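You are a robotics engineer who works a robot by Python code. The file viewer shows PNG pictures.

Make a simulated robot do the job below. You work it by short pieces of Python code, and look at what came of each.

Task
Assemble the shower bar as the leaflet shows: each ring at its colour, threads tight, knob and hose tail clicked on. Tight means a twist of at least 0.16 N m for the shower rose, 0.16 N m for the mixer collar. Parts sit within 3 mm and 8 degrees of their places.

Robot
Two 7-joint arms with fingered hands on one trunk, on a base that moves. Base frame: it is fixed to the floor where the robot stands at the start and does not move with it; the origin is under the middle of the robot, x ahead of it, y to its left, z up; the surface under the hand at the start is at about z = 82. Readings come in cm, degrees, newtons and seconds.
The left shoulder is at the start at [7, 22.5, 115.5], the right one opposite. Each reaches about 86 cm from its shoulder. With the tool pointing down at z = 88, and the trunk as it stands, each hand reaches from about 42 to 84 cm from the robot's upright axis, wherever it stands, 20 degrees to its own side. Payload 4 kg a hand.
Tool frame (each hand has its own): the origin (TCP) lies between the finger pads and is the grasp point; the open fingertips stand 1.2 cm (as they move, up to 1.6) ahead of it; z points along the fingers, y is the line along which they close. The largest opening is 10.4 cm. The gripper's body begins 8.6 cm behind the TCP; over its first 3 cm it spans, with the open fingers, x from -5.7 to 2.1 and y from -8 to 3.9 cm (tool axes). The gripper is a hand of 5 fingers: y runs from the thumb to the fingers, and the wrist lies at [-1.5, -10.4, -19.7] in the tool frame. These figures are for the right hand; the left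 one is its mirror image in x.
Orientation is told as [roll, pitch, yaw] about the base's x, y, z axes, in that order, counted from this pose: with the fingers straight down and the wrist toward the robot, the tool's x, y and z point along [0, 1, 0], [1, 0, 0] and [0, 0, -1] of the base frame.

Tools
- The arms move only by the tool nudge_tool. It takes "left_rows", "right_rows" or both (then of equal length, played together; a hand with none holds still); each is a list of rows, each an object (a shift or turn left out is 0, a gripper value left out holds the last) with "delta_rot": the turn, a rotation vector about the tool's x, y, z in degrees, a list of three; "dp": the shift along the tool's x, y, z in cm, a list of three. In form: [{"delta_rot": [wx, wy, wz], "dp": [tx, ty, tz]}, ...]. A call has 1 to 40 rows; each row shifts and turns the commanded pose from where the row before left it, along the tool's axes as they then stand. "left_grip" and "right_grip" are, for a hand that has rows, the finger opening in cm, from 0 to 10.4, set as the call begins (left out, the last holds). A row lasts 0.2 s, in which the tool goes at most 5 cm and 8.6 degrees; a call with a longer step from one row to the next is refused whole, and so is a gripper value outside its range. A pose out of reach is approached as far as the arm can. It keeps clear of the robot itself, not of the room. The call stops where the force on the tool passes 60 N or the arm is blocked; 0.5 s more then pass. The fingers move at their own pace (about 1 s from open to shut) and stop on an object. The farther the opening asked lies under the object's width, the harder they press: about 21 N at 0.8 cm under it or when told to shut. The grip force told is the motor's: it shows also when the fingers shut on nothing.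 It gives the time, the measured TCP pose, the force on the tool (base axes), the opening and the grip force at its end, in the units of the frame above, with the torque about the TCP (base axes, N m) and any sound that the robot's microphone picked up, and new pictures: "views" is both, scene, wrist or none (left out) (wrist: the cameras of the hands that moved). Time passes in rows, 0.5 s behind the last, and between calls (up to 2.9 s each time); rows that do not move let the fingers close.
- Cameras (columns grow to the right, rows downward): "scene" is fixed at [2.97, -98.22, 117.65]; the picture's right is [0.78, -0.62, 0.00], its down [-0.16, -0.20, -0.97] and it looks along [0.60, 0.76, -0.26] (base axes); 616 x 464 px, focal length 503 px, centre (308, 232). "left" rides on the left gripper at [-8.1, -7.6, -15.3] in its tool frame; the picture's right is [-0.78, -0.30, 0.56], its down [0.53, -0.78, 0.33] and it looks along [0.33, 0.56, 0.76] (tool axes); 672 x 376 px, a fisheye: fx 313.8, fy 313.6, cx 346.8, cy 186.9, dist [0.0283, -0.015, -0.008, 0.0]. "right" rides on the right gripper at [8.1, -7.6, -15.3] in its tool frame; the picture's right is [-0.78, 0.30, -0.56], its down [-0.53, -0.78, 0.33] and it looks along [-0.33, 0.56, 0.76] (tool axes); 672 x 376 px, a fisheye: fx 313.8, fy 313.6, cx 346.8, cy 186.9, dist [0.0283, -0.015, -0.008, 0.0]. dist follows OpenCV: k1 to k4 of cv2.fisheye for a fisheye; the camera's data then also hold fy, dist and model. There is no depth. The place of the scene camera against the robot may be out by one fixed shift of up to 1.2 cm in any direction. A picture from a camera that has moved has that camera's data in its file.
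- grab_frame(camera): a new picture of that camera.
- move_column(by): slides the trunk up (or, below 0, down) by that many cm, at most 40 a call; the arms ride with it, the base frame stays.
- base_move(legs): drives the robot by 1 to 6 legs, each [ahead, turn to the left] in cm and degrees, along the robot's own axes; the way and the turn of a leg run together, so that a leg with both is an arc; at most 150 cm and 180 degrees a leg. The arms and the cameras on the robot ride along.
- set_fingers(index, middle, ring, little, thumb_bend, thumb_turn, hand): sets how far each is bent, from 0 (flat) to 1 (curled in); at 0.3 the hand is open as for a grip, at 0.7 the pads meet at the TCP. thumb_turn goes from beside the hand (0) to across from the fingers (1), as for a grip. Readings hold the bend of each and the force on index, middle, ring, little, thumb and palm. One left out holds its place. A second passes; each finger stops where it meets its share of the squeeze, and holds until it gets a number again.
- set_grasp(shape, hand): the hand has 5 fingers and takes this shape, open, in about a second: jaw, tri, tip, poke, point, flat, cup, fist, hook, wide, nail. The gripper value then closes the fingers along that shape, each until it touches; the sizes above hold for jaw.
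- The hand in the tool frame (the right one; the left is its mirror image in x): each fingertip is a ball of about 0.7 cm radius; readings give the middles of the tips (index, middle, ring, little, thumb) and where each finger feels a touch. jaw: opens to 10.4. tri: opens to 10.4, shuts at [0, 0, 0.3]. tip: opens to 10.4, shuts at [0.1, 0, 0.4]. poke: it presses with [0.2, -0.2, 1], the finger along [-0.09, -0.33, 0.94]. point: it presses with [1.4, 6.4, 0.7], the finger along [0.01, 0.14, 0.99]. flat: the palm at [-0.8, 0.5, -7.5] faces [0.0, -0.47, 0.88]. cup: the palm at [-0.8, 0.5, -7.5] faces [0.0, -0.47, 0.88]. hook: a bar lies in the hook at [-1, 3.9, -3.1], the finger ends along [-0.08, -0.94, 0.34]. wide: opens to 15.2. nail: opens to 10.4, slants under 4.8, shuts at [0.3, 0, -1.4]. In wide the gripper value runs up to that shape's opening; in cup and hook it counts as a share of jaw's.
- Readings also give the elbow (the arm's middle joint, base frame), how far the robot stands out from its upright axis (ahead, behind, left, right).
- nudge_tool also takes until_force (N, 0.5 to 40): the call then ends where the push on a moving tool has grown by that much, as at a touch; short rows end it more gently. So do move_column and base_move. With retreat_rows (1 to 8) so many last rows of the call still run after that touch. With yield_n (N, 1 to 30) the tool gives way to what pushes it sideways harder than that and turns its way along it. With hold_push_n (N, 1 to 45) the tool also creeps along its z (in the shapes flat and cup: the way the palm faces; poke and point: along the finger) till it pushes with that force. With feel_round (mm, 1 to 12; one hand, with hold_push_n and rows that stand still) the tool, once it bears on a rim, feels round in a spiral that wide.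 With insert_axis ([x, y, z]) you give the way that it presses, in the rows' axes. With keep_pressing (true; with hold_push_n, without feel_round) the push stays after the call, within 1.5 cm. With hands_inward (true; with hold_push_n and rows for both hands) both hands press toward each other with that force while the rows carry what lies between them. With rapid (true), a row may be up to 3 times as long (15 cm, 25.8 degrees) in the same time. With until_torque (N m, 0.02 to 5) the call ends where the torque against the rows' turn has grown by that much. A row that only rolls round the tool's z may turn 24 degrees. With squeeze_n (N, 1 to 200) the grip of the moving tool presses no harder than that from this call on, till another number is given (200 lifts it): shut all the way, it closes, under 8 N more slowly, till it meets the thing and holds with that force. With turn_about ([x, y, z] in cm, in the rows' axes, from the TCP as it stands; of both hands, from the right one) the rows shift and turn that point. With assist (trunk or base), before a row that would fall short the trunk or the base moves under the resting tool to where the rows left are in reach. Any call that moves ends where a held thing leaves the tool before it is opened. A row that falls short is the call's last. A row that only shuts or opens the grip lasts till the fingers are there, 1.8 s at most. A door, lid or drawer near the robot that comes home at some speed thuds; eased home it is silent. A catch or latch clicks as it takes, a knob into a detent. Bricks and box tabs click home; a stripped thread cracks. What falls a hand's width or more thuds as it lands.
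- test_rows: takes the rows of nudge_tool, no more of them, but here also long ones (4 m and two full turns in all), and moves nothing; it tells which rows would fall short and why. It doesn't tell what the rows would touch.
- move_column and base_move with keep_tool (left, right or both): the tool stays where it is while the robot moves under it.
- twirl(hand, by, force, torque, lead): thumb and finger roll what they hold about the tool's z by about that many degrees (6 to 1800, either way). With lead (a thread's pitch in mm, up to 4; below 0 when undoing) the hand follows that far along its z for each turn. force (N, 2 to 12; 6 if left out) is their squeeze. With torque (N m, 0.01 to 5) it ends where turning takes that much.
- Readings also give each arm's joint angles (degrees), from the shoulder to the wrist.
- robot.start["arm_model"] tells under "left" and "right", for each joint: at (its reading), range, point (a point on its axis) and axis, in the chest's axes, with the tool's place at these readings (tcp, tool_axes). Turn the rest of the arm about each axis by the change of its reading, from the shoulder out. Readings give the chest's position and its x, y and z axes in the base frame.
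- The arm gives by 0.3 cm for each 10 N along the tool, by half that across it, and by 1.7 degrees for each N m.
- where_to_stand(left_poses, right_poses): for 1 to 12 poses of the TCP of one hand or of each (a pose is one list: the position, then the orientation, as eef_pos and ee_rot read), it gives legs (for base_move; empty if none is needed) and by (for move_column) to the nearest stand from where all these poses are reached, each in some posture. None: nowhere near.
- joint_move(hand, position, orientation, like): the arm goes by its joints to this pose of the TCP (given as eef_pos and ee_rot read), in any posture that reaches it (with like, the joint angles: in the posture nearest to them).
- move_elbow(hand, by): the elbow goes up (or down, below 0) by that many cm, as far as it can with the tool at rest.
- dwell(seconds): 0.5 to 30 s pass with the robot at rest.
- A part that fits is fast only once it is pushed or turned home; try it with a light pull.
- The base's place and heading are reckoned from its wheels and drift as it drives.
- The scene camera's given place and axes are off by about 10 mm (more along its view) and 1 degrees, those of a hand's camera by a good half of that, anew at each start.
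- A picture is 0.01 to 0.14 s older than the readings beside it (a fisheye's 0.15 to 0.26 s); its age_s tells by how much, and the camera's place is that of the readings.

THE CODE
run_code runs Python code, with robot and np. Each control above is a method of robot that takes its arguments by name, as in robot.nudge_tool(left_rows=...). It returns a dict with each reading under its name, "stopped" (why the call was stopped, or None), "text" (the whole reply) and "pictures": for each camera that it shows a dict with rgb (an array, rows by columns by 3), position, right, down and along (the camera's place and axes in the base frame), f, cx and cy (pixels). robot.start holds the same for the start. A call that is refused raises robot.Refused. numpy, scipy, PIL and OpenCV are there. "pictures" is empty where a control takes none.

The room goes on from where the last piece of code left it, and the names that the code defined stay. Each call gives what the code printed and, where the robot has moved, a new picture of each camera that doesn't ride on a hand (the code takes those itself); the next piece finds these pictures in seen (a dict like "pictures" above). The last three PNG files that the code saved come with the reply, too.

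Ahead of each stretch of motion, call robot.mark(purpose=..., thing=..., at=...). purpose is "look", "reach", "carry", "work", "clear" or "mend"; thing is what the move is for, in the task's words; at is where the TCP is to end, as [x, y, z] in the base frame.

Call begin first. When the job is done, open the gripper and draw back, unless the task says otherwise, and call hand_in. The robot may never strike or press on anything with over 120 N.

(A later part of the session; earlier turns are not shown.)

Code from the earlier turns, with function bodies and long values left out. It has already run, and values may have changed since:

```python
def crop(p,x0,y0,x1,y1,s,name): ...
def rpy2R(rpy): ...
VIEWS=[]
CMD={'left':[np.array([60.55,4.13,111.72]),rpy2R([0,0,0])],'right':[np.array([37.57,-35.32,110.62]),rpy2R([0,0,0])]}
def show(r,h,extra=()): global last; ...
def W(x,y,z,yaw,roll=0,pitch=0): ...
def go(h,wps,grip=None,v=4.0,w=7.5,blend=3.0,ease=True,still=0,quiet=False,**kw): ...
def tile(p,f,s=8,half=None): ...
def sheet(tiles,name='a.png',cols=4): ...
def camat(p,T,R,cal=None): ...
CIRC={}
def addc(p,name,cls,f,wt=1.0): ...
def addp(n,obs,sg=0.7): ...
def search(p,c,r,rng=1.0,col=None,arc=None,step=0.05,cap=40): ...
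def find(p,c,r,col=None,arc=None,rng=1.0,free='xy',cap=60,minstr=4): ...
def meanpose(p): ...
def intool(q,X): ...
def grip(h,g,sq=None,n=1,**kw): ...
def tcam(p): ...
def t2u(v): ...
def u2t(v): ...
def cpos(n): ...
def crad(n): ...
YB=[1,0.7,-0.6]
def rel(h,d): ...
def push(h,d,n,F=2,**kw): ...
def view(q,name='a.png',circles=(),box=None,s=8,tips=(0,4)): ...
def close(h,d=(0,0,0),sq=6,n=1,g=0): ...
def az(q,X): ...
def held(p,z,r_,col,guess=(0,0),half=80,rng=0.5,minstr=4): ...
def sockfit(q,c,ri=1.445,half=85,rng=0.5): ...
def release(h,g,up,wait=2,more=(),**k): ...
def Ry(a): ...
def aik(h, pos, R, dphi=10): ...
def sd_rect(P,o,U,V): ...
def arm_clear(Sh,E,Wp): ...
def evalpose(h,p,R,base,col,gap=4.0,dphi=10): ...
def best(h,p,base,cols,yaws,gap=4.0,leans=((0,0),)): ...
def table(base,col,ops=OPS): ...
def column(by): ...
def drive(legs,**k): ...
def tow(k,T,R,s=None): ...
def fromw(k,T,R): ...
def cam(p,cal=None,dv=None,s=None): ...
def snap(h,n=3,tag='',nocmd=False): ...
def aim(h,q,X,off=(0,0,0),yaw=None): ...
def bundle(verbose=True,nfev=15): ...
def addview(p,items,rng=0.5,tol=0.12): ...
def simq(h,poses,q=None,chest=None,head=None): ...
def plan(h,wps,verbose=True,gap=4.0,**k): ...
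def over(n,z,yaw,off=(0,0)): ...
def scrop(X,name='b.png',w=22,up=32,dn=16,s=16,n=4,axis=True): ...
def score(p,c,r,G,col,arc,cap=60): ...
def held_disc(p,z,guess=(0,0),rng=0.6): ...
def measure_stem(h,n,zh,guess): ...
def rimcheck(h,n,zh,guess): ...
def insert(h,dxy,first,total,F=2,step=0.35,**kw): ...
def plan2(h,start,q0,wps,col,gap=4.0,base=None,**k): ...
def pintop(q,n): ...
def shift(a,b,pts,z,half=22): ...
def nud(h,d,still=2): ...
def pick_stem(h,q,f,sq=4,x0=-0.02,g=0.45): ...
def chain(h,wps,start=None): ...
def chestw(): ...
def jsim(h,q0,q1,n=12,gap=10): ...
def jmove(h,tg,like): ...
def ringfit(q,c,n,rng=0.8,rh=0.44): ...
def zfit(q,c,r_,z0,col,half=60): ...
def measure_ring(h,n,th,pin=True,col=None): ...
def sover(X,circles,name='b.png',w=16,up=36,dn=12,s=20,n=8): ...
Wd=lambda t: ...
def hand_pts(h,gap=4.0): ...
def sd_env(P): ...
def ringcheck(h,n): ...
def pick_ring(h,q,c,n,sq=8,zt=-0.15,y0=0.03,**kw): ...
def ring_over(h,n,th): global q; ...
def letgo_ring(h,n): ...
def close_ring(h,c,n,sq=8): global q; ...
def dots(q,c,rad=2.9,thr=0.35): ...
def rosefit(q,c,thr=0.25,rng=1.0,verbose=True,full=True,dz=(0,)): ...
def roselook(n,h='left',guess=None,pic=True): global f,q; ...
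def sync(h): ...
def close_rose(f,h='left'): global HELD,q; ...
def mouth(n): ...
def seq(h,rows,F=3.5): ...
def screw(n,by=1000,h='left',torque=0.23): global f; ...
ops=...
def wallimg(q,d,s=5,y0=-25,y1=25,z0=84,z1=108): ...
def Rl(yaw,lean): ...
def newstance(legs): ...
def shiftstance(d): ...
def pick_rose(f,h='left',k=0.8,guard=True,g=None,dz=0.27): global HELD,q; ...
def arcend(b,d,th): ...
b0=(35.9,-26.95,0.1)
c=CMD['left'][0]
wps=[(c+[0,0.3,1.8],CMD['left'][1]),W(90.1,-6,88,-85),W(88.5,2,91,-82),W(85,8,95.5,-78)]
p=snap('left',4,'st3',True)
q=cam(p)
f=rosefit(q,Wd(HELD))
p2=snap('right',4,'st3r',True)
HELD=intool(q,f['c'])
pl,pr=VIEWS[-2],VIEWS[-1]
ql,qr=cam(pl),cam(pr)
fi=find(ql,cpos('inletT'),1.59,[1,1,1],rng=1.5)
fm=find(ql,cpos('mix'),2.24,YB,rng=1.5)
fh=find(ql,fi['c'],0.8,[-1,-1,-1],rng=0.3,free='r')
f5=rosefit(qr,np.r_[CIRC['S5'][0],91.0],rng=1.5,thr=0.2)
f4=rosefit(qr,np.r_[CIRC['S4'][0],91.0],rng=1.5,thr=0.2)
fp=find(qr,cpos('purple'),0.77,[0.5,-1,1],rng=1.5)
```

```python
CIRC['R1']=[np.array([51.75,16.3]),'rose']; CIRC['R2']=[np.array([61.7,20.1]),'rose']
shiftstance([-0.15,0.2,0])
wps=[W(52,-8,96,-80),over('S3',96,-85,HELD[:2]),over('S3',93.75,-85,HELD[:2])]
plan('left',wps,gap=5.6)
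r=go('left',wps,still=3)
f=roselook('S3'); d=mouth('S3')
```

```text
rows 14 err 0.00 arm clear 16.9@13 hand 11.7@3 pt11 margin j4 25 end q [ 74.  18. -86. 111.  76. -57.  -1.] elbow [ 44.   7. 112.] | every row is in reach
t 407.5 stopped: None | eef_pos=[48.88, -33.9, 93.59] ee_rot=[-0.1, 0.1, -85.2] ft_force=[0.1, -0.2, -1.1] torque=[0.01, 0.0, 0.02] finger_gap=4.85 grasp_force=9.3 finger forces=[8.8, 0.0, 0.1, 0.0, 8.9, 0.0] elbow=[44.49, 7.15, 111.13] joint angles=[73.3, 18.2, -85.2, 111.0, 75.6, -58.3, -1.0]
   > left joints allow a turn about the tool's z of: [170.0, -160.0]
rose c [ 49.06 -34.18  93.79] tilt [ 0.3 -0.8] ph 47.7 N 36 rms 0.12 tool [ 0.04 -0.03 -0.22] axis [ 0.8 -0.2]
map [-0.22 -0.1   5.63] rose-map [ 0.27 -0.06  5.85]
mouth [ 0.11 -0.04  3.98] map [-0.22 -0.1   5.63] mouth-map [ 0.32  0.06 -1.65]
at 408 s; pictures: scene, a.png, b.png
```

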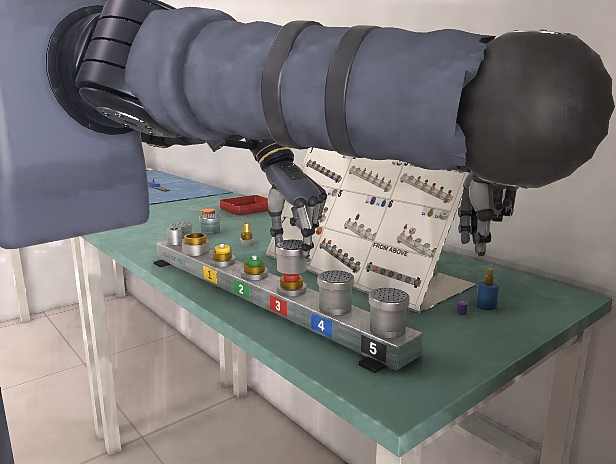

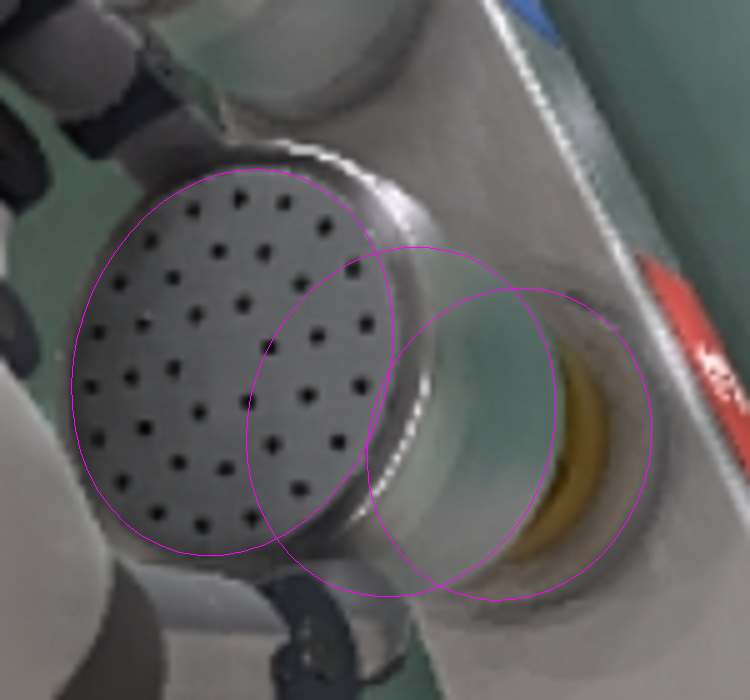

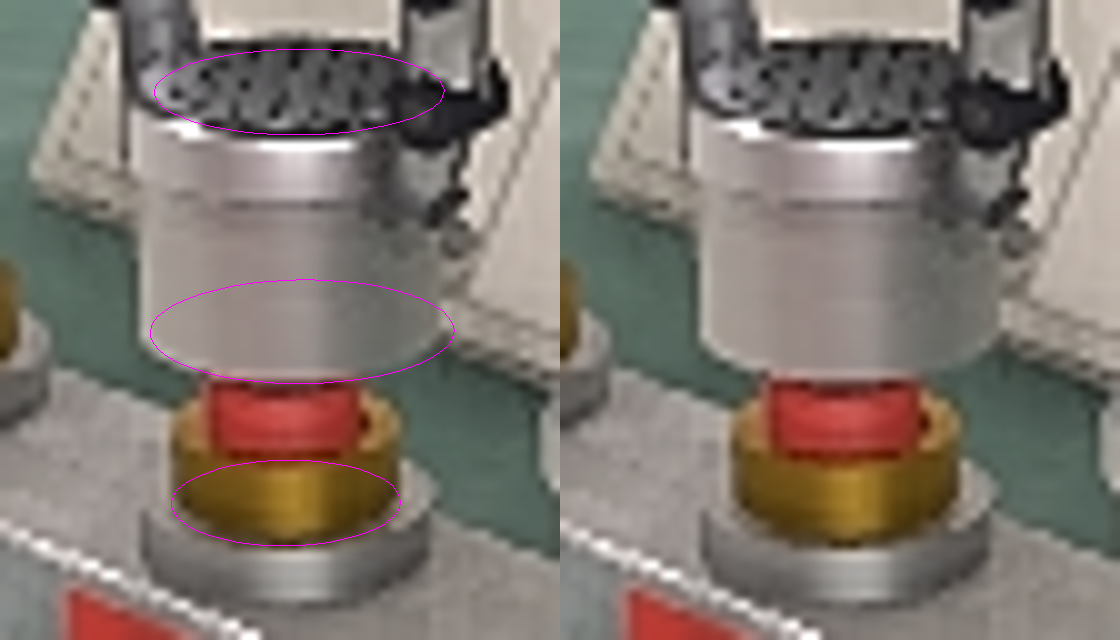

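```python
r=seq('left',[[-0.11,-0.02,0.3],[0,0,0.4],[0,0,0.4],[0,0,0.3]]+[[0,0,0.18]]*7,F=3)
f=roselook('S3'); d=mouth('S3')
```

```text
t 410.1 stopped: stopped in row 11 (left hand): the force on the tool changed by as much as was asked; the commanded pose now lies on the row's line, as far along as the tool got | eef_pos=[48.83, -33.89, 91.5] ee_rot=[-0.1, 0.1, -85.1] ft_force=[1.7, 0.6, 0.4] torque=[-0.01, 0.0, 0.03] finger_gap=4.85 grasp_force=9.3 finger forces=[8.6, 0.1, 0.0, 0.1, 9.0, 0.1] elbow=[44.12, 6.82, 110.12] joint angles=[71.1, 18.2, -87.4, 110.1, 73.0, -56.0, -1.6] touch=[[-0.12, 2.56, 0.5], None, None, None, [0.04, -2.89, 0.4]]
   > left joints allow a turn about the tool's z of: [170.0, -160.0]
rose c [ 48.95 -34.03  91.71] tilt [-0.1 -0.3] ph 47.5 N 36 rms 0.11 tool [ 0.08 -0.05 -0.21] axis [0.4 0.1]
map [-0.09  0.03  3.56] rose-map [0.17 0.09 3.77]
mouth [ 0.1  -0.04  3.99] map [-0.09  0.03  3.56] mouth-map [ 0.19 -0.07  0.43]
at 410 s; pictures: scene, a.png, b.png
```

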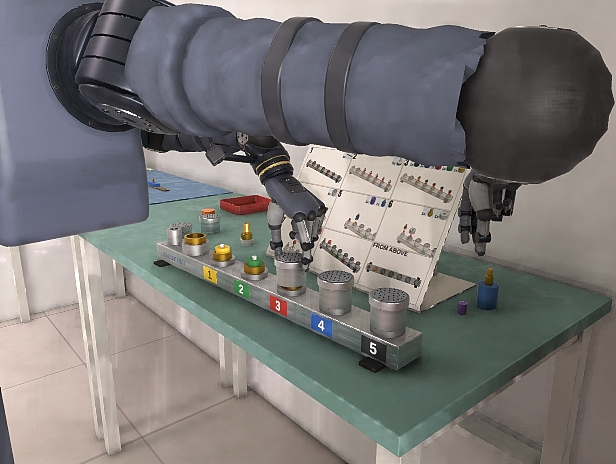

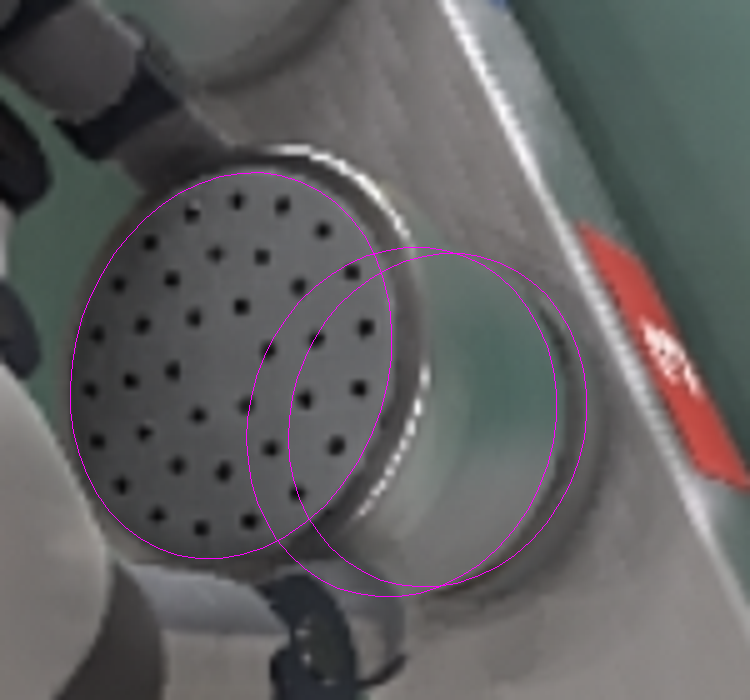

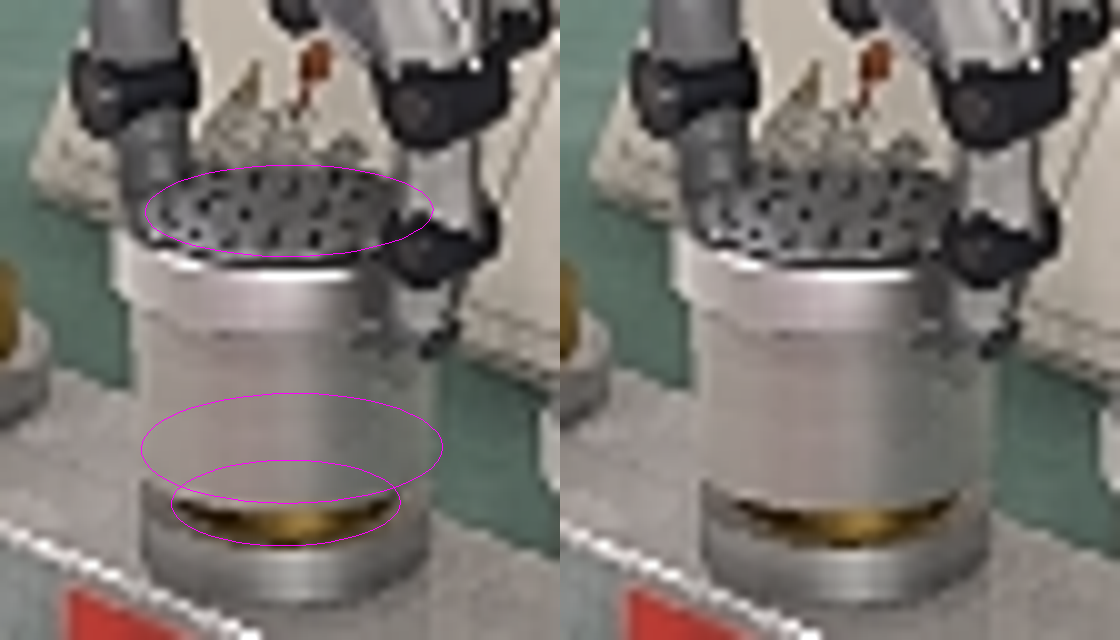

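```python
robot.mark(purpose='work',thing='shower rose',at=[48.8,-34.1,90.8])
r=screw('S3')
```

```text
t 457.8 stopped: the twist at the wrist rose to the torque asked for | eef_pos=[48.77, -33.96, 90.87] ee_rot=[-0.2, 0.1, -85.3] ft_force=[-0.8, -0.4, 0.5] torque=[0.0, 0.01, 0.01] finger_gap=7.05 grasp_force=0.1 finger forces=[0.0, 0.1, 0.1, 0.0, 0.1, 0.0] elbow=[44.07, 7.01, 109.77] joint angles=[70.6, 18.2, -87.7, 109.8, 72.8, -55.6, -2.1] fingertips=[[-1.02, 3.36, 0.42], [0.88, -0.23, -5.21], [2.5, -0.51, -5.94], [3.76, -0.72, -6.53], [1.04, -3.61, 0.42]]
   > fingers rolled: 808.0
   > strokes: 24
   > stopped: the twist at the wrist rose to the torque asked for
sync [ 48.83 -34.23  90.87] [ -0.2   0.1 -85.2]
rose c [ 48.97 -34.09  90.99] tilt [-0.1 -0. ] ph 53.2 N 36 rms 0.10 tool [ 0.2  -0.11 -0.13] axis [0.2 0.2]
map [ 0.02 -0.08  2.92] rose-map [0.19 0.04 3.05]
at 458 s; pictures: scene, a.png, b.png
```

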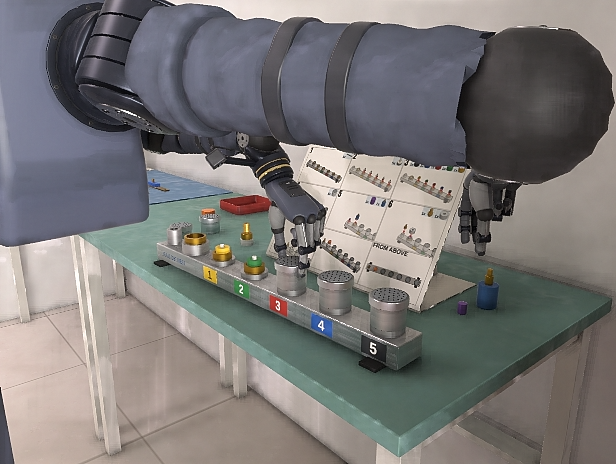

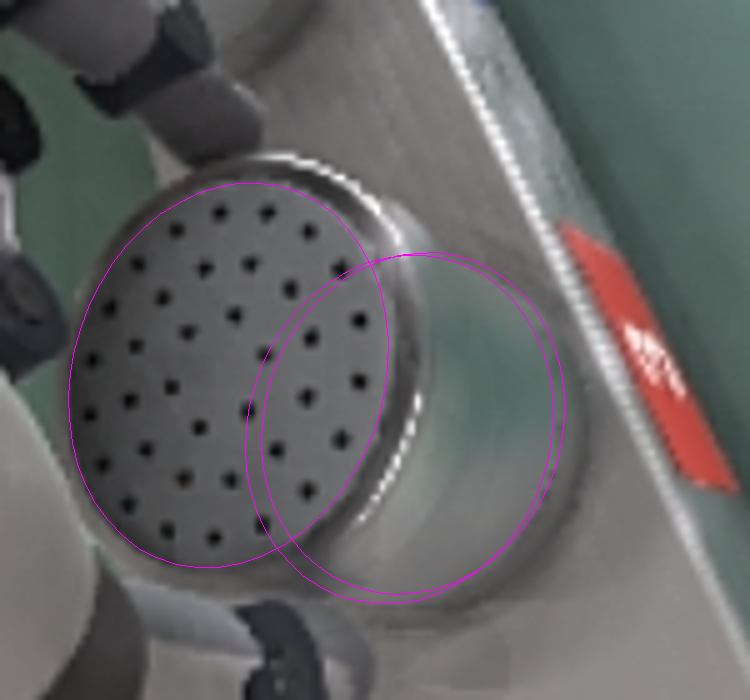

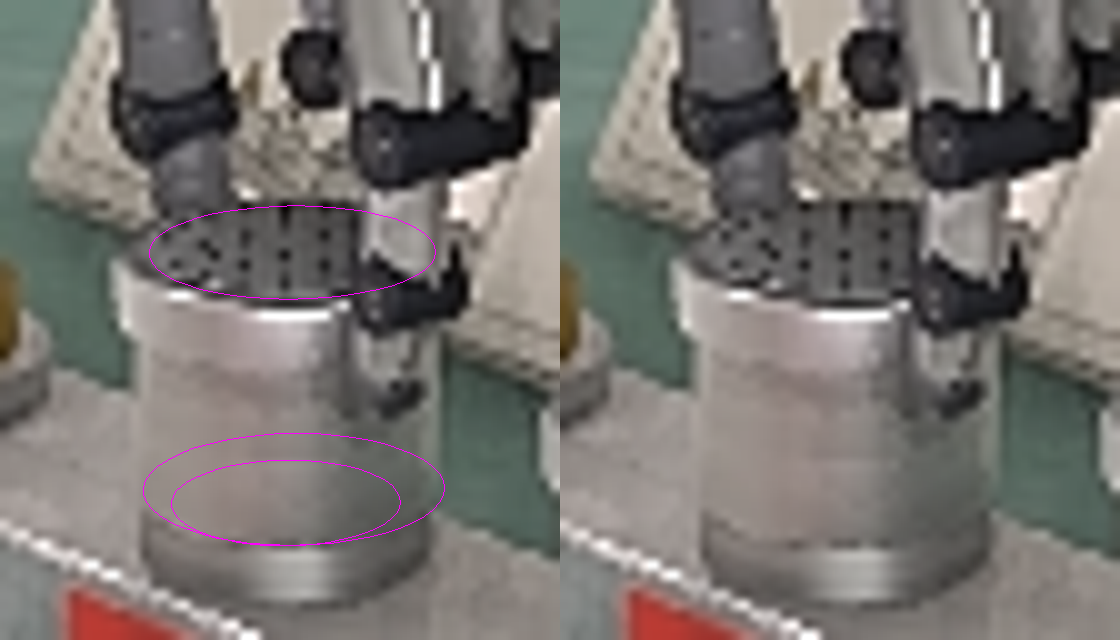

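```python
def twistcheck(n,T=0.2,h='left',g=4.4,go_=6.6,look=True):
    global f
    ph0=f['ph']
    r=robot.nudge_tool(**{h+'_rows':[{'dp':[0,0,0]}],h+'_grip':go_})
    r=robot.nudge_tool(**{h+'_rows':[{'dp':[0,0,0]}]*4,h+'_grip':g},squeeze_n=12); show(r,h,['mean force'])
    r=robot.nudge_tool(**{h+'_rows':[{'delta_rot':[0,0,1.2]}]*20},until_torque=T); show(r,h); sync(h)
    if look: f=roselook(n,guess=f['c'],pic=False); print('turned',(ph0-f['ph']+30)%60-30)
    return r
r=twistcheck('S3')
```

```text
t 460.2 stopped: None | eef_pos=[48.75, -33.92, 90.92] ee_rot=[-0.1, 0.0, -85.3] ft_force=[0.5, 0.3, 2.2] torque=[-0.01, 0.0, 0.01] finger_gap=4.8 grasp_force=11.4 finger forces=[10.7, 0.1, 0.0, 0.0, 11.8, 0.0] elbow=[44.17, 7.19, 109.98] joint angles=[70.6, 18.3, -87.7, 109.8, 72.8, -55.6, -2.1] mean force=[-0.4, 0.49, 0.55]
   > left joints allow a turn about the tool's z of: [170.0, -160.0]
t 462.4 stopped: stopped in row 7 (left hand): the torque grew by the amount asked; the commanded pose is now the measured one | eef_pos=[48.65, -34.0, 91.03] ee_rot=[-0.2, 0.0, -92.4] ft_force=[-0.6, 0.5, 0.3] torque=[0.02, -0.01, 0.23] finger_gap=4.69 grasp_force=9.8 finger forces=[8.8, 0.0, 0.0, 0.0, 9.7, 0.1] elbow=[44.48, 6.95, 109.95] joint angles=[70.9, 17.6, -87.3, 107.2, 79.6, -56.0, -13.1]
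   > left joints allow a turn about the tool's z of: [170.0, -160.0]
   > stopped in row 7 (left hand): the torque grew by the amount asked; the commanded pose is now the measured one
sync [ 48.71 -34.27  91.03] [ -0.2   0.  -92.3]
rose c [ 48.99 -34.24  90.99] tilt [-0.1  0.1] ph 53.2 N 36 rms 0.10 tool [ 0.22 -0.05 -0.08] axis [0.1 0.1]
map [ 0.02 -0.16  2.97] rose-map [ 0.2  -0.12  3.05]
turned -0.002757348638077417
at 462 s; pictures: scene
```

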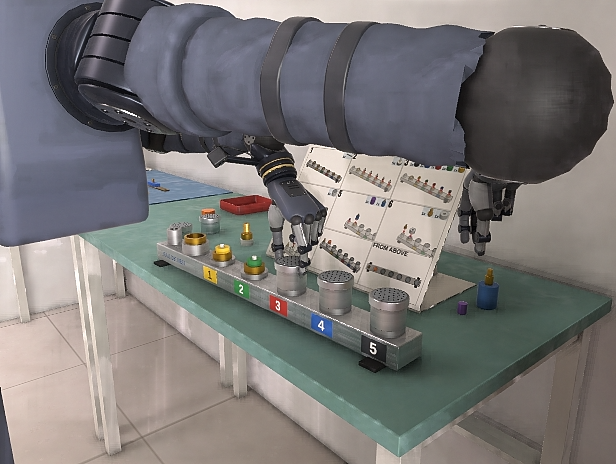

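```python
r=robot.nudge_tool(left_rows=[{'dp':[0,0,0]}],left_grip=7.3); show(r,'left')
robot.mark(purpose='reach',thing='shower rose',at=[61.7,20.1,85.7])
c=CMD['left'][0]; R=CMD['left'][1]
wps=[(c+[0,0,3.5],R),W(52,-6,94.5,-82),over('R2',92,-72),over('R2',89,-72)]
plan('left',wps,gap=7.3)
r=go('left',wps,still=2)
p=snap('left',3,'R2h',True); q=cam(p); f=rosefit(q,cpos('R2')-[0,0,0.15]); crop(q,0,0,672,376,2,'b.png'); VR2=p
f=pick_rose(f,guard=False)
```

```text
t 463.9 stopped: None | eef_pos=[48.68, -34.03, 91.0] ee_rot=[-0.1, -0.1, -92.7] ft_force=[-0.4, -0.4, 0.4] torque=[0.01, 0.03, -0.05] finger_gap=7.41 grasp_force=0.0 finger forces=[0.1, 0.1, 0.0, 0.1, 0.0, 0.0] elbow=[44.27, 6.74, 110.11] joint angles=[70.9, 17.6, -87.3, 107.0, 79.9, -56.1, -13.6]
   > left joints allow a turn about the tool's z of: [170.0, -160.0]
rows 17 err 0.00 arm clear 14.6@16 hand 10.3@9 pt11 margin j4 27 end q [ 68.  57. -73.  55. 119. -79. -89.] elbow [ 30.  23. 113.] | every row is in reach
t 467.9 stopped: None | eef_pos=[61.75, 20.21, 88.93] ee_rot=[0.1, -0.1, -72.5] ft_force=[0.9, -0.3, 0.1] torque=[0.03, 0.03, 0.03] finger_gap=7.42 grasp_force=0.0 finger forces=[0.1, 0.0, 0.1, 0.1, 0.1, 0.0] elbow=[30.14, 23.7, 113.42] joint angles=[67.9, 56.7, -73.5, 55.4, 119.0, -78.4, -89.0]
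   > left joints allow a turn about the tool's z of: [50.0, -250.0]
rose c [61.76 19.85 85.99] tilt [-0.1 -0.2] ph 3.6 N 36 rms 0.09 tool [-0.04  0.1   2.86] axis [-0. -0.]
t 469.2 stopped: None | eef_pos=[61.9, 20.28, 85.75] ee_rot=[0.1, -0.1, -72.5] ft_force=[-0.5, -0.1, -0.1] torque=[-0.02, 0.01, -0.02] finger_gap=7.42 grasp_force=0.1 finger forces=[0.1, 0.0, 0.0, 0.1, 0.0, 0.1] elbow=[30.79, 22.76, 111.92] joint angles=[65.0, 54.3, -72.9, 51.6, 118.9, -76.8, -92.2]
   > left joints allow a turn about the tool's z of: [40.0, -250.0]
rose c [61.71 19.98 86.01] tilt [-0.3 -0. ] ph 3.5 N 36 rms 0.13 tool [-0.19  0.01 -0.32] axis [-0.2  0.1]
t 471.3 stopped: None | eef_pos=[61.9, 20.3, 85.72] ee_rot=[0.1, -0.1, -72.5] ft_force=[-0.4, 0.3, -0.1] torque=[-0.01, -0.03, -0.01] finger_gap=4.91 grasp_force=9.1 finger forces=[8.0, 0.0, 0.0, 0.1, 8.3, 0.0] elbow=[30.78, 22.69, 111.75] joint angles=[65.0, 54.2, -72.9, 51.5, 118.9, -76.8, -92.2] fingertips=[[0.02, 3.09, 0.33], [0.92, -0.2, -5.92], [2.52, -0.63, -6.49], [3.73, -0.61, -6.97], [0.02, -3.44, 0.29]] touch=[[-0.12, 2.62, 0.42], None, None, None, [0.03, -2.88, 0.3]] mean force=[0.01, -0.06, -0.02]
   > left joints allow a turn about the tool's z of: [40.0, -250.0]
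rose c [61.69 20.02 85.99] tilt [-0.1 -0.1] ph 3.2 N 36 rms 0.10 tool [-0.21 -0.01 -0.33] axis [-0.  -0.1]
at 471 s; pictures: scene, b.png, a.png
```

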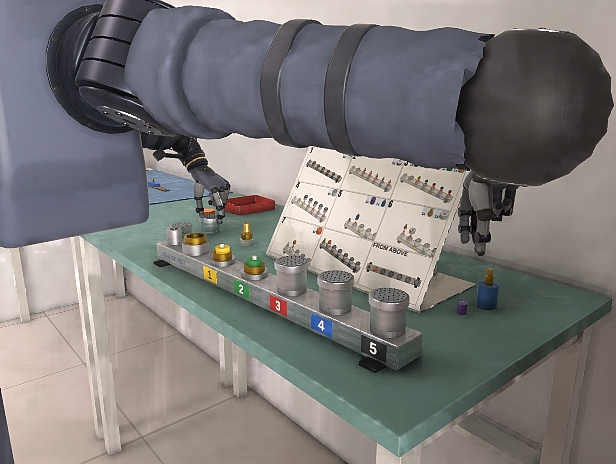

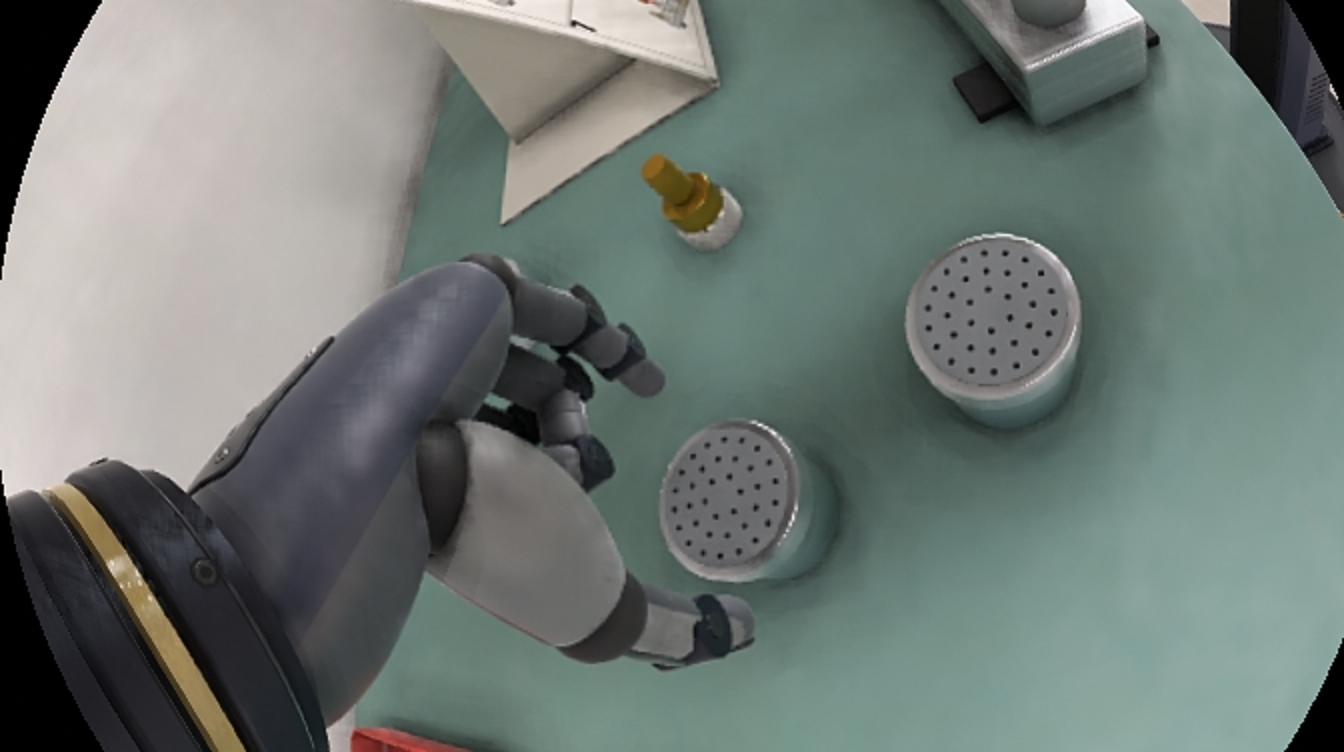

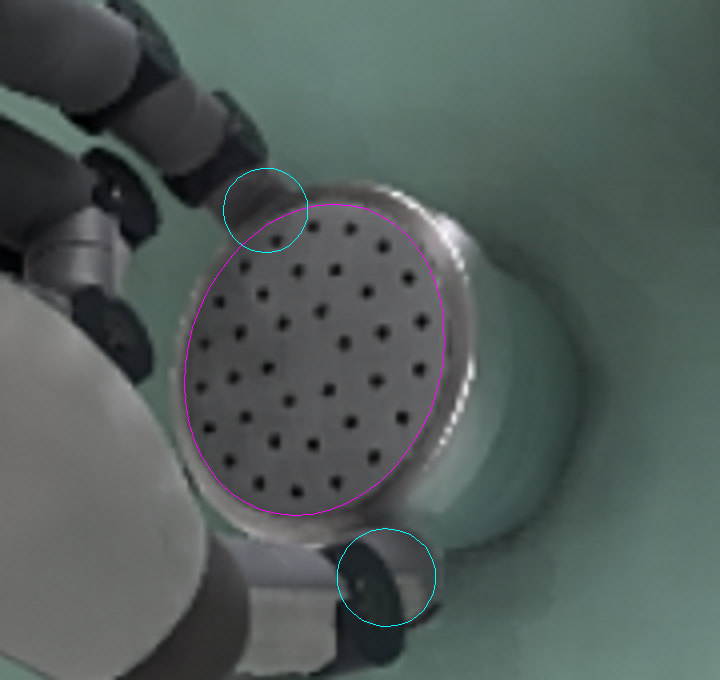

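```python
robot.mark(purpose='carry',thing='shower rose',at=[47.7,-24.2,91.3])
sync('left'); CMD['left'][1]=rpy2R([0,0,-72.4])
c=CMD['left'][0]; off=HELD[:2]-[0.15,0.0]
wps=[(c+[0,0,7],CMD['left'][1]),W(52,0,96,-80),over('S2',96,-85,off),over('S2',93.7,-85,off)]
plan('left',wps,gap=5.6)
r=go('left',wps,still=3)
f=roselook('S2'); d=mouth('S2')
```

```text
sync [61.86 20.06 85.72] [  0.1  -0.1 -72.4]
rows 16 err 0.00 arm clear 13.4@0 hand 12.8@6 pt11 margin j4 22 end q [ 73.  36. -84. 121.  82. -57. -11.] elbow [ 39.  16. 112.] | every row is in reach
t 475.3 stopped: None | eef_pos=[48.12, -23.76, 93.83] ee_rot=[0.3, -0.1, -85.0] ft_force=[-0.2, -0.3, -1.1] torque=[-0.05, 0.01, 0.0] finger_gap=4.93 grasp_force=9.3 finger forces=[7.7, 0.0, 0.1, 0.1, 8.0, 0.1] elbow=[39.02, 16.25, 111.99] joint angles=[71.9, 36.6, -83.1, 120.7, 82.0, -57.3, -11.3]
   > left joints allow a turn about the tool's z of: [180.0, -150.0]
rose c [ 47.94 -24.12  94.01] tilt [ 0.2 -3.1] ph 50.2 N 36 rms 0.09 tool [-0.23 -0.   -0.25] axis [ 2.8 -0. ]
map [-0.54  0.01  5.83] rose-map [0.26 0.05 6.08]
mouth [-0.03 -0.    3.95] map [-0.54  0.01  5.83] mouth-map [ 0.51 -0.01 -1.88]
at 475 s; pictures: scene, a.png, b.png
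```

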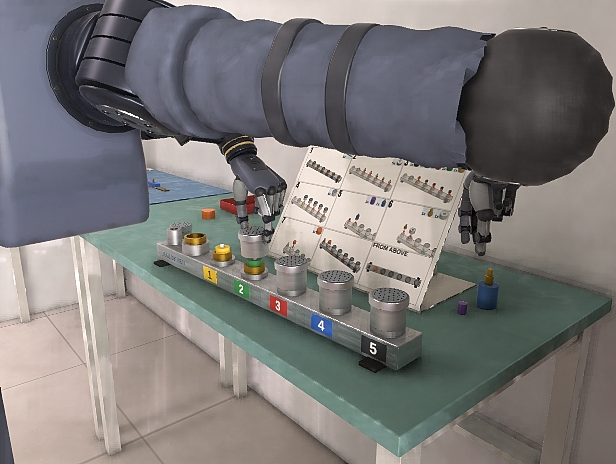

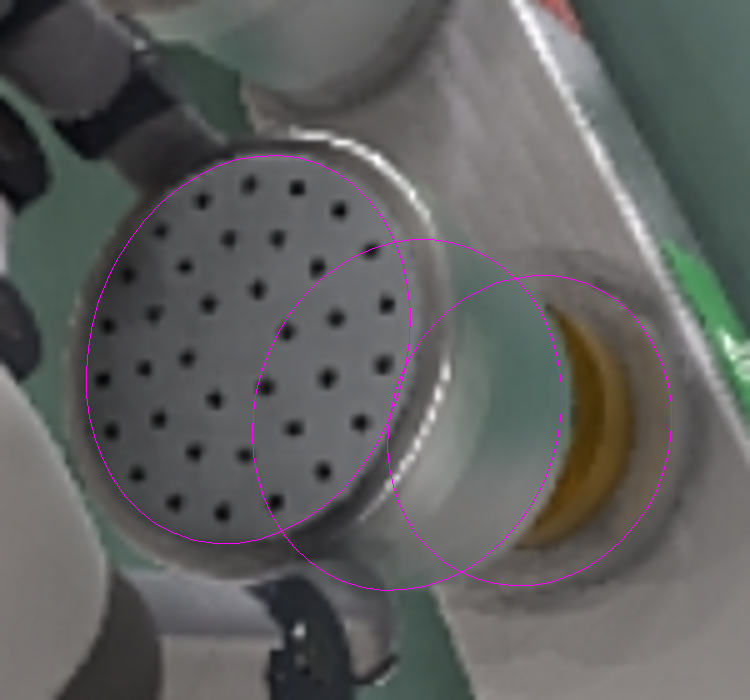

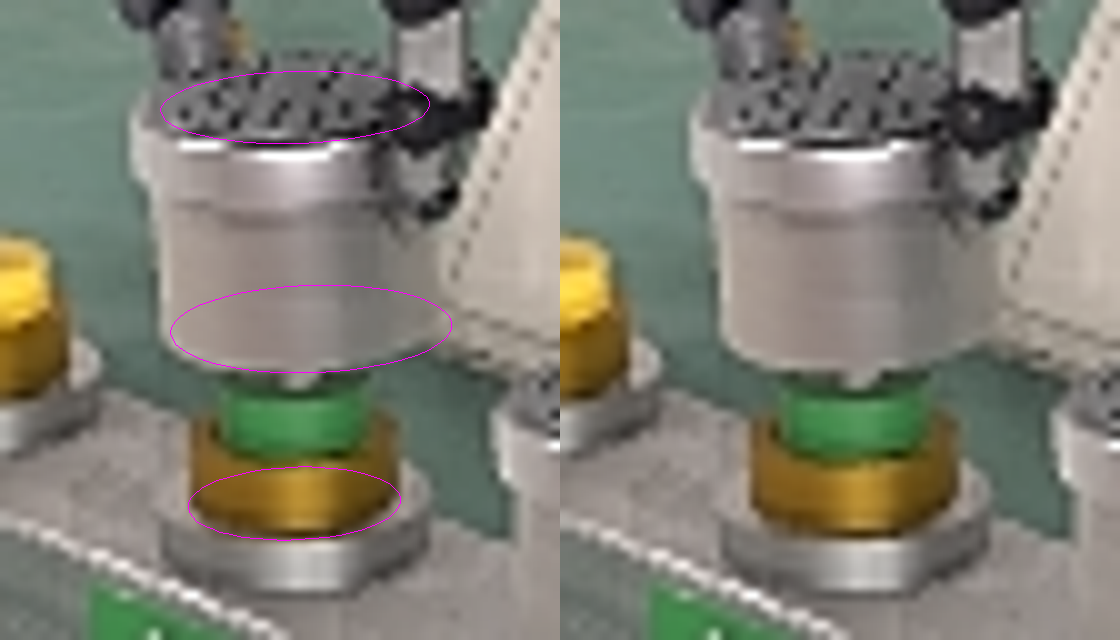

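```python
r=seq('left',[[-0.28,0.0,0.3],[0,0,0.4],[0,0,0.4],[0,0,0.4],[0,0,0.3]]+[[0,0,0.18]]*2+[[0.05,0,0.16]]*3+[[0,0,0.16]]*2,F=3)
f=roselook('S2'); d=mouth('S2')
```

```text
t 478.0 stopped: stopped in row 11 (left hand): the force on the tool changed by as much as was asked; the commanded pose now lies on the row's line, as far along as the tool got | eef_pos=[47.98, -23.92, 91.41] ee_rot=[0.3, -0.1, -85.0] ft_force=[-1.1, -0.5, -2.1] torque=[-0.01, -0.02, -0.01] finger_gap=4.88 grasp_force=8.7 finger forces=[8.0, 0.0, 0.1, 0.1, 8.3, 0.1] elbow=[38.54, 16.2, 110.9] joint angles=[69.1, 36.3, -84.7, 119.7, 78.9, -55.5, -12.1] touch=[[-0.14, 2.6, 0.44], None, None, None, [0.03, -2.93, 0.34]]
   > left joints allow a turn about the tool's z of: [180.0, -150.0]
rose c [ 47.83 -24.13  91.6 ] tilt [-0.2 -0.1] ph 50.2 N 36 rms 0.09 tool [-0.24 -0.08 -0.27] axis [-0.3  0.1]
map [-0.42 -0.06  3.4 ] rose-map [0.15 0.04 3.66]
mouth [-0.26 -0.07  3.93] map [-0.42 -0.06  3.4 ] mouth-map [ 0.15 -0.01  0.54]
at 478 s; pictures: scene, a.png, b.png
```

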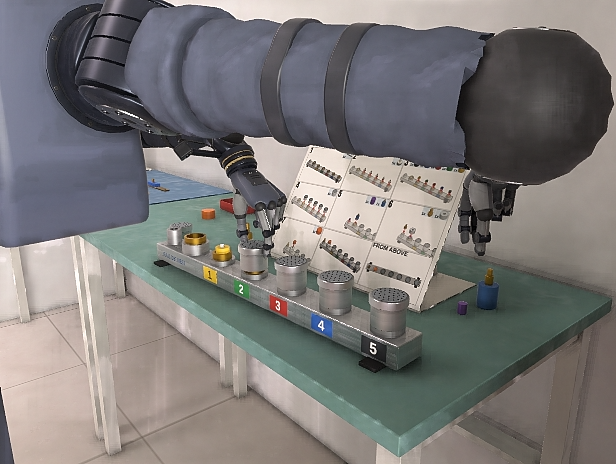

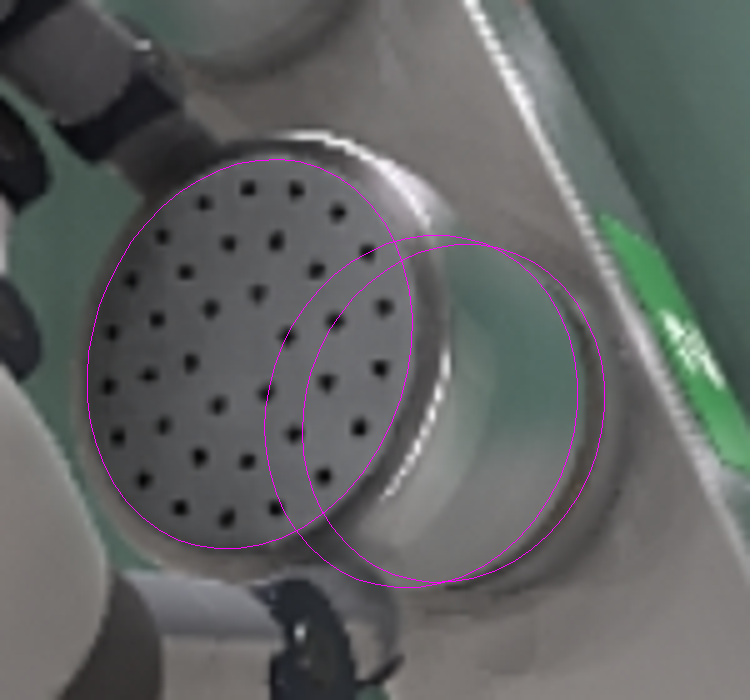

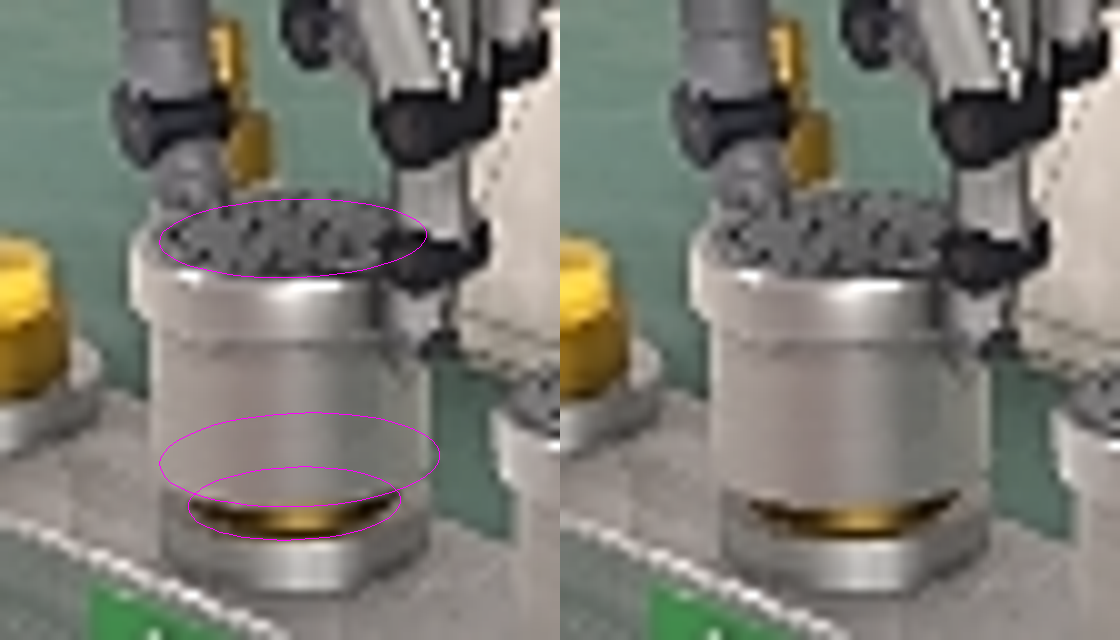

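```python
robot.mark(purpose='work',thing='shower rose',at=[47.7,-24.2,90.8])
r=screw('S2')
```

```text
t 525.7 stopped: the twist at the wrist rose to the torque asked for | eef_pos=[48.13, -24.1, 90.84] ee_rot=[0.3, -0.1, -84.9] ft_force=[0.9, 0.1, 0.5] torque=[0.02, -0.03, 0.0] finger_gap=6.42 grasp_force=0.0 finger forces=[0.0, 0.0, 0.0, 0.0, 0.0, 0.1] elbow=[38.38, 16.1, 110.24] joint angles=[68.6, 36.1, -85.0, 119.3, 78.3, -55.1, -12.3] fingertips=[[-0.8, 3.39, 0.47], [0.91, -0.31, -5.03], [2.48, -0.51, -5.87], [3.69, -0.59, -6.63], [0.86, -3.67, 0.33]]
   > fingers rolled: 807.0
   > strokes: 24
   > stopped: the twist at the wrist rose to the torque asked for
sync [ 48.17 -24.37  90.84] [  0.3  -0.1 -84.8]
rose c [ 47.94 -24.14  90.96] tilt [-0.3 -0.1] ph 55.7 N 36 rms 0.10 tool [-0.28 -0.14 -0.18] axis [-0.2  0.2]
map [-0.56 -0.14  2.85] rose-map [0.26 0.03 3.02]
at 526 s; pictures: scene, a.png, b.png
```

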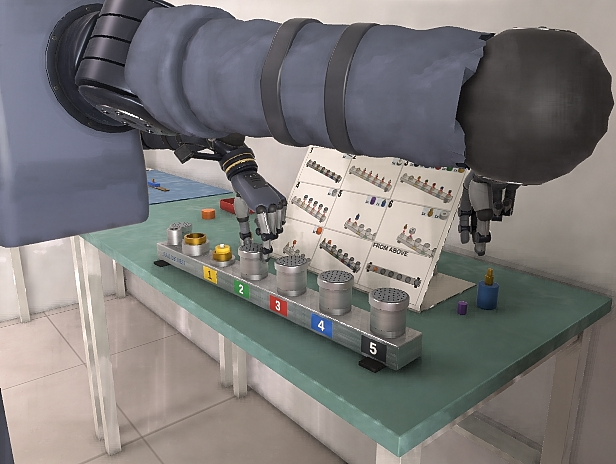

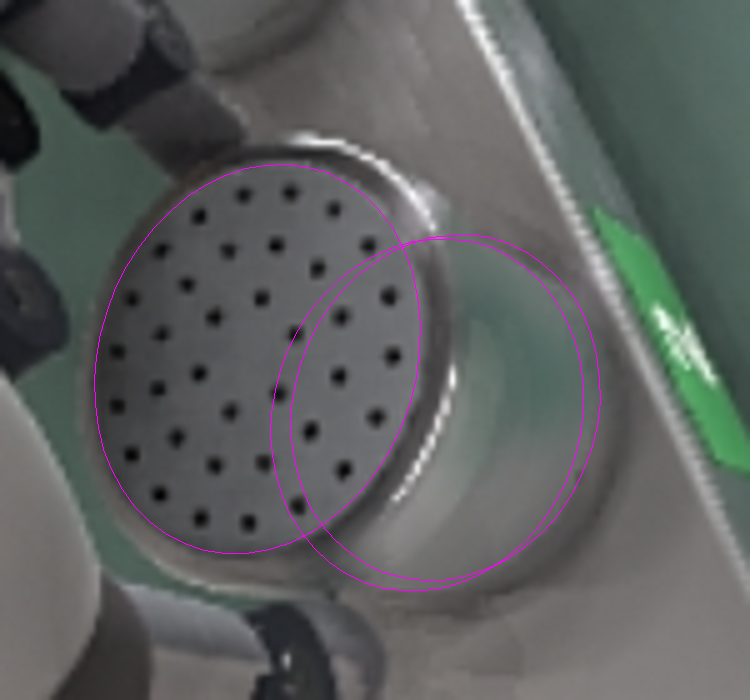

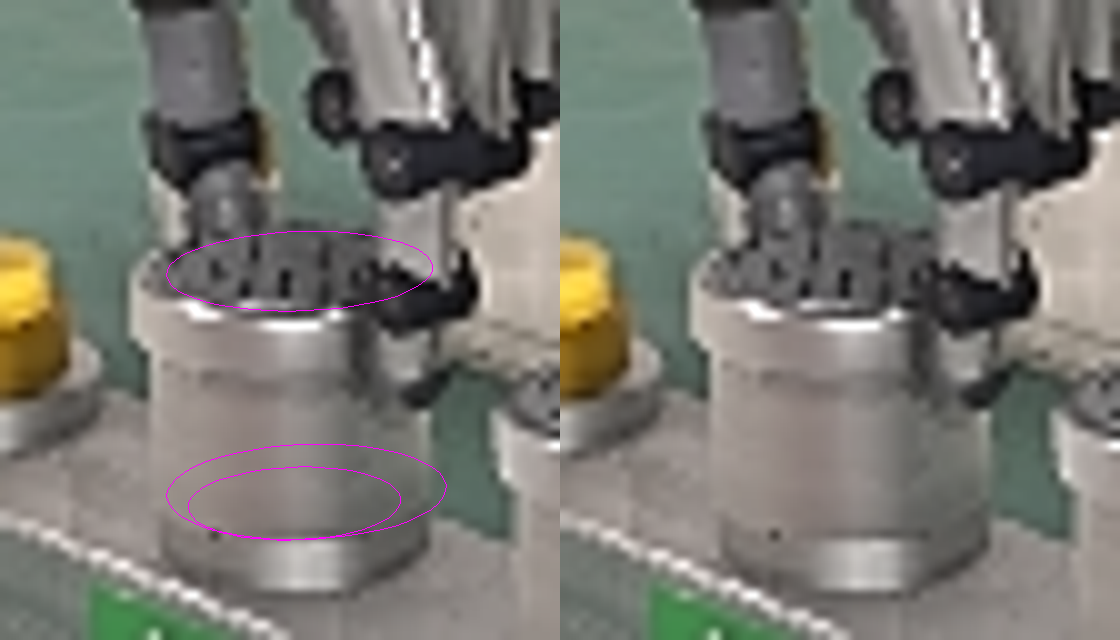

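```python
robot.mark(purpose='reach',thing='shower rose',at=[51.75,16.3,85.7])
c=CMD['left'][0]; R=CMD['left'][1]
wps=[(c+[0,0,3.5],R),W(50,-2,94,-85),over('R1',92.5,-85),over('R1',89,-85)]
plan('left',wps,gap=7.3)
r=go('left',wps,grip=7.3,still=2)
p=snap('left',3,'R1h',True); q=cam(p); f=rosefit(q,cpos('R1')-[0,0,0.15]); crop(q,0,0,672,376,2,'b.png'); VR1=p
f=pick_rose(f,guard=False)
```

```text
rows 13 err 0.00 arm clear 14.6@12 hand 13.6@6 pt11 margin j4 22 end q [ 63.  72. -75.  83. 121. -76. -91.] elbow [ 22.  27. 115.] | every row is in reach
t 528.9 stopped: None | eef_pos=[51.64, 16.8, 89.08] ee_rot=[-0.4, 0.2, -85.0] ft_force=[-0.6, 0.2, -0.5] torque=[-0.03, -0.01, 0.01] finger_gap=7.58 grasp_force=0.0 finger forces=[0.1, 0.0, 0.0, 0.0, 0.1, 0.0] elbow=[21.93, 26.75, 115.26] joint angles=[62.6, 72.3, -74.5, 83.2, 120.9, -76.1, -90.3]
   > left joints allow a turn about the tool's z of: [110.0, -220.0]
rose c [51.94 16.15 85.97] tilt [-0.  -0.1] ph 19.0 N 36 rms 0.09 tool [0.27 0.38 3.12] axis [0.4 0.1]
t 530.2 stopped: None | eef_pos=[51.9, 16.42, 85.71] ee_rot=[-0.4, 0.2, -85.0] ft_force=[-0.3, -0.9, 0.8] torque=[-0.02, -0.02, -0.04] finger_gap=7.58 grasp_force=0.0 finger forces=[0.0, 0.1, 0.0, 0.0, 0.0, 0.0] elbow=[22.78, 26.52, 114.28] joint angles=[59.0, 70.0, -75.0, 80.5, 120.5, -72.9, -93.1]
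   > left joints allow a turn about the tool's z of: [110.0, -60.0]
rose c [51.98 16.18 86.11] tilt [-0.  -0.1] ph 19.0 N 36 rms 0.11 tool [ 0.06 -0.   -0.52] axis [0.4 0.2]
Traceback (most recent call last):
  File "code164", line 7, in <module>
    f=pick_rose(f,guard=False)
  File "code152", line 8, in pick_rose
    view(q,'a.png',circles=[(f['c'],2.38)],box=(260,150,440,320),s=4); raise RuntimeError('not centred')
                                                                       ^^^^^^^^^^^^^^^^^^^^^^^^^^^^^^^^^
RuntimeError: not centred
at 530 s; pictures: scene, b.png, a.png
```

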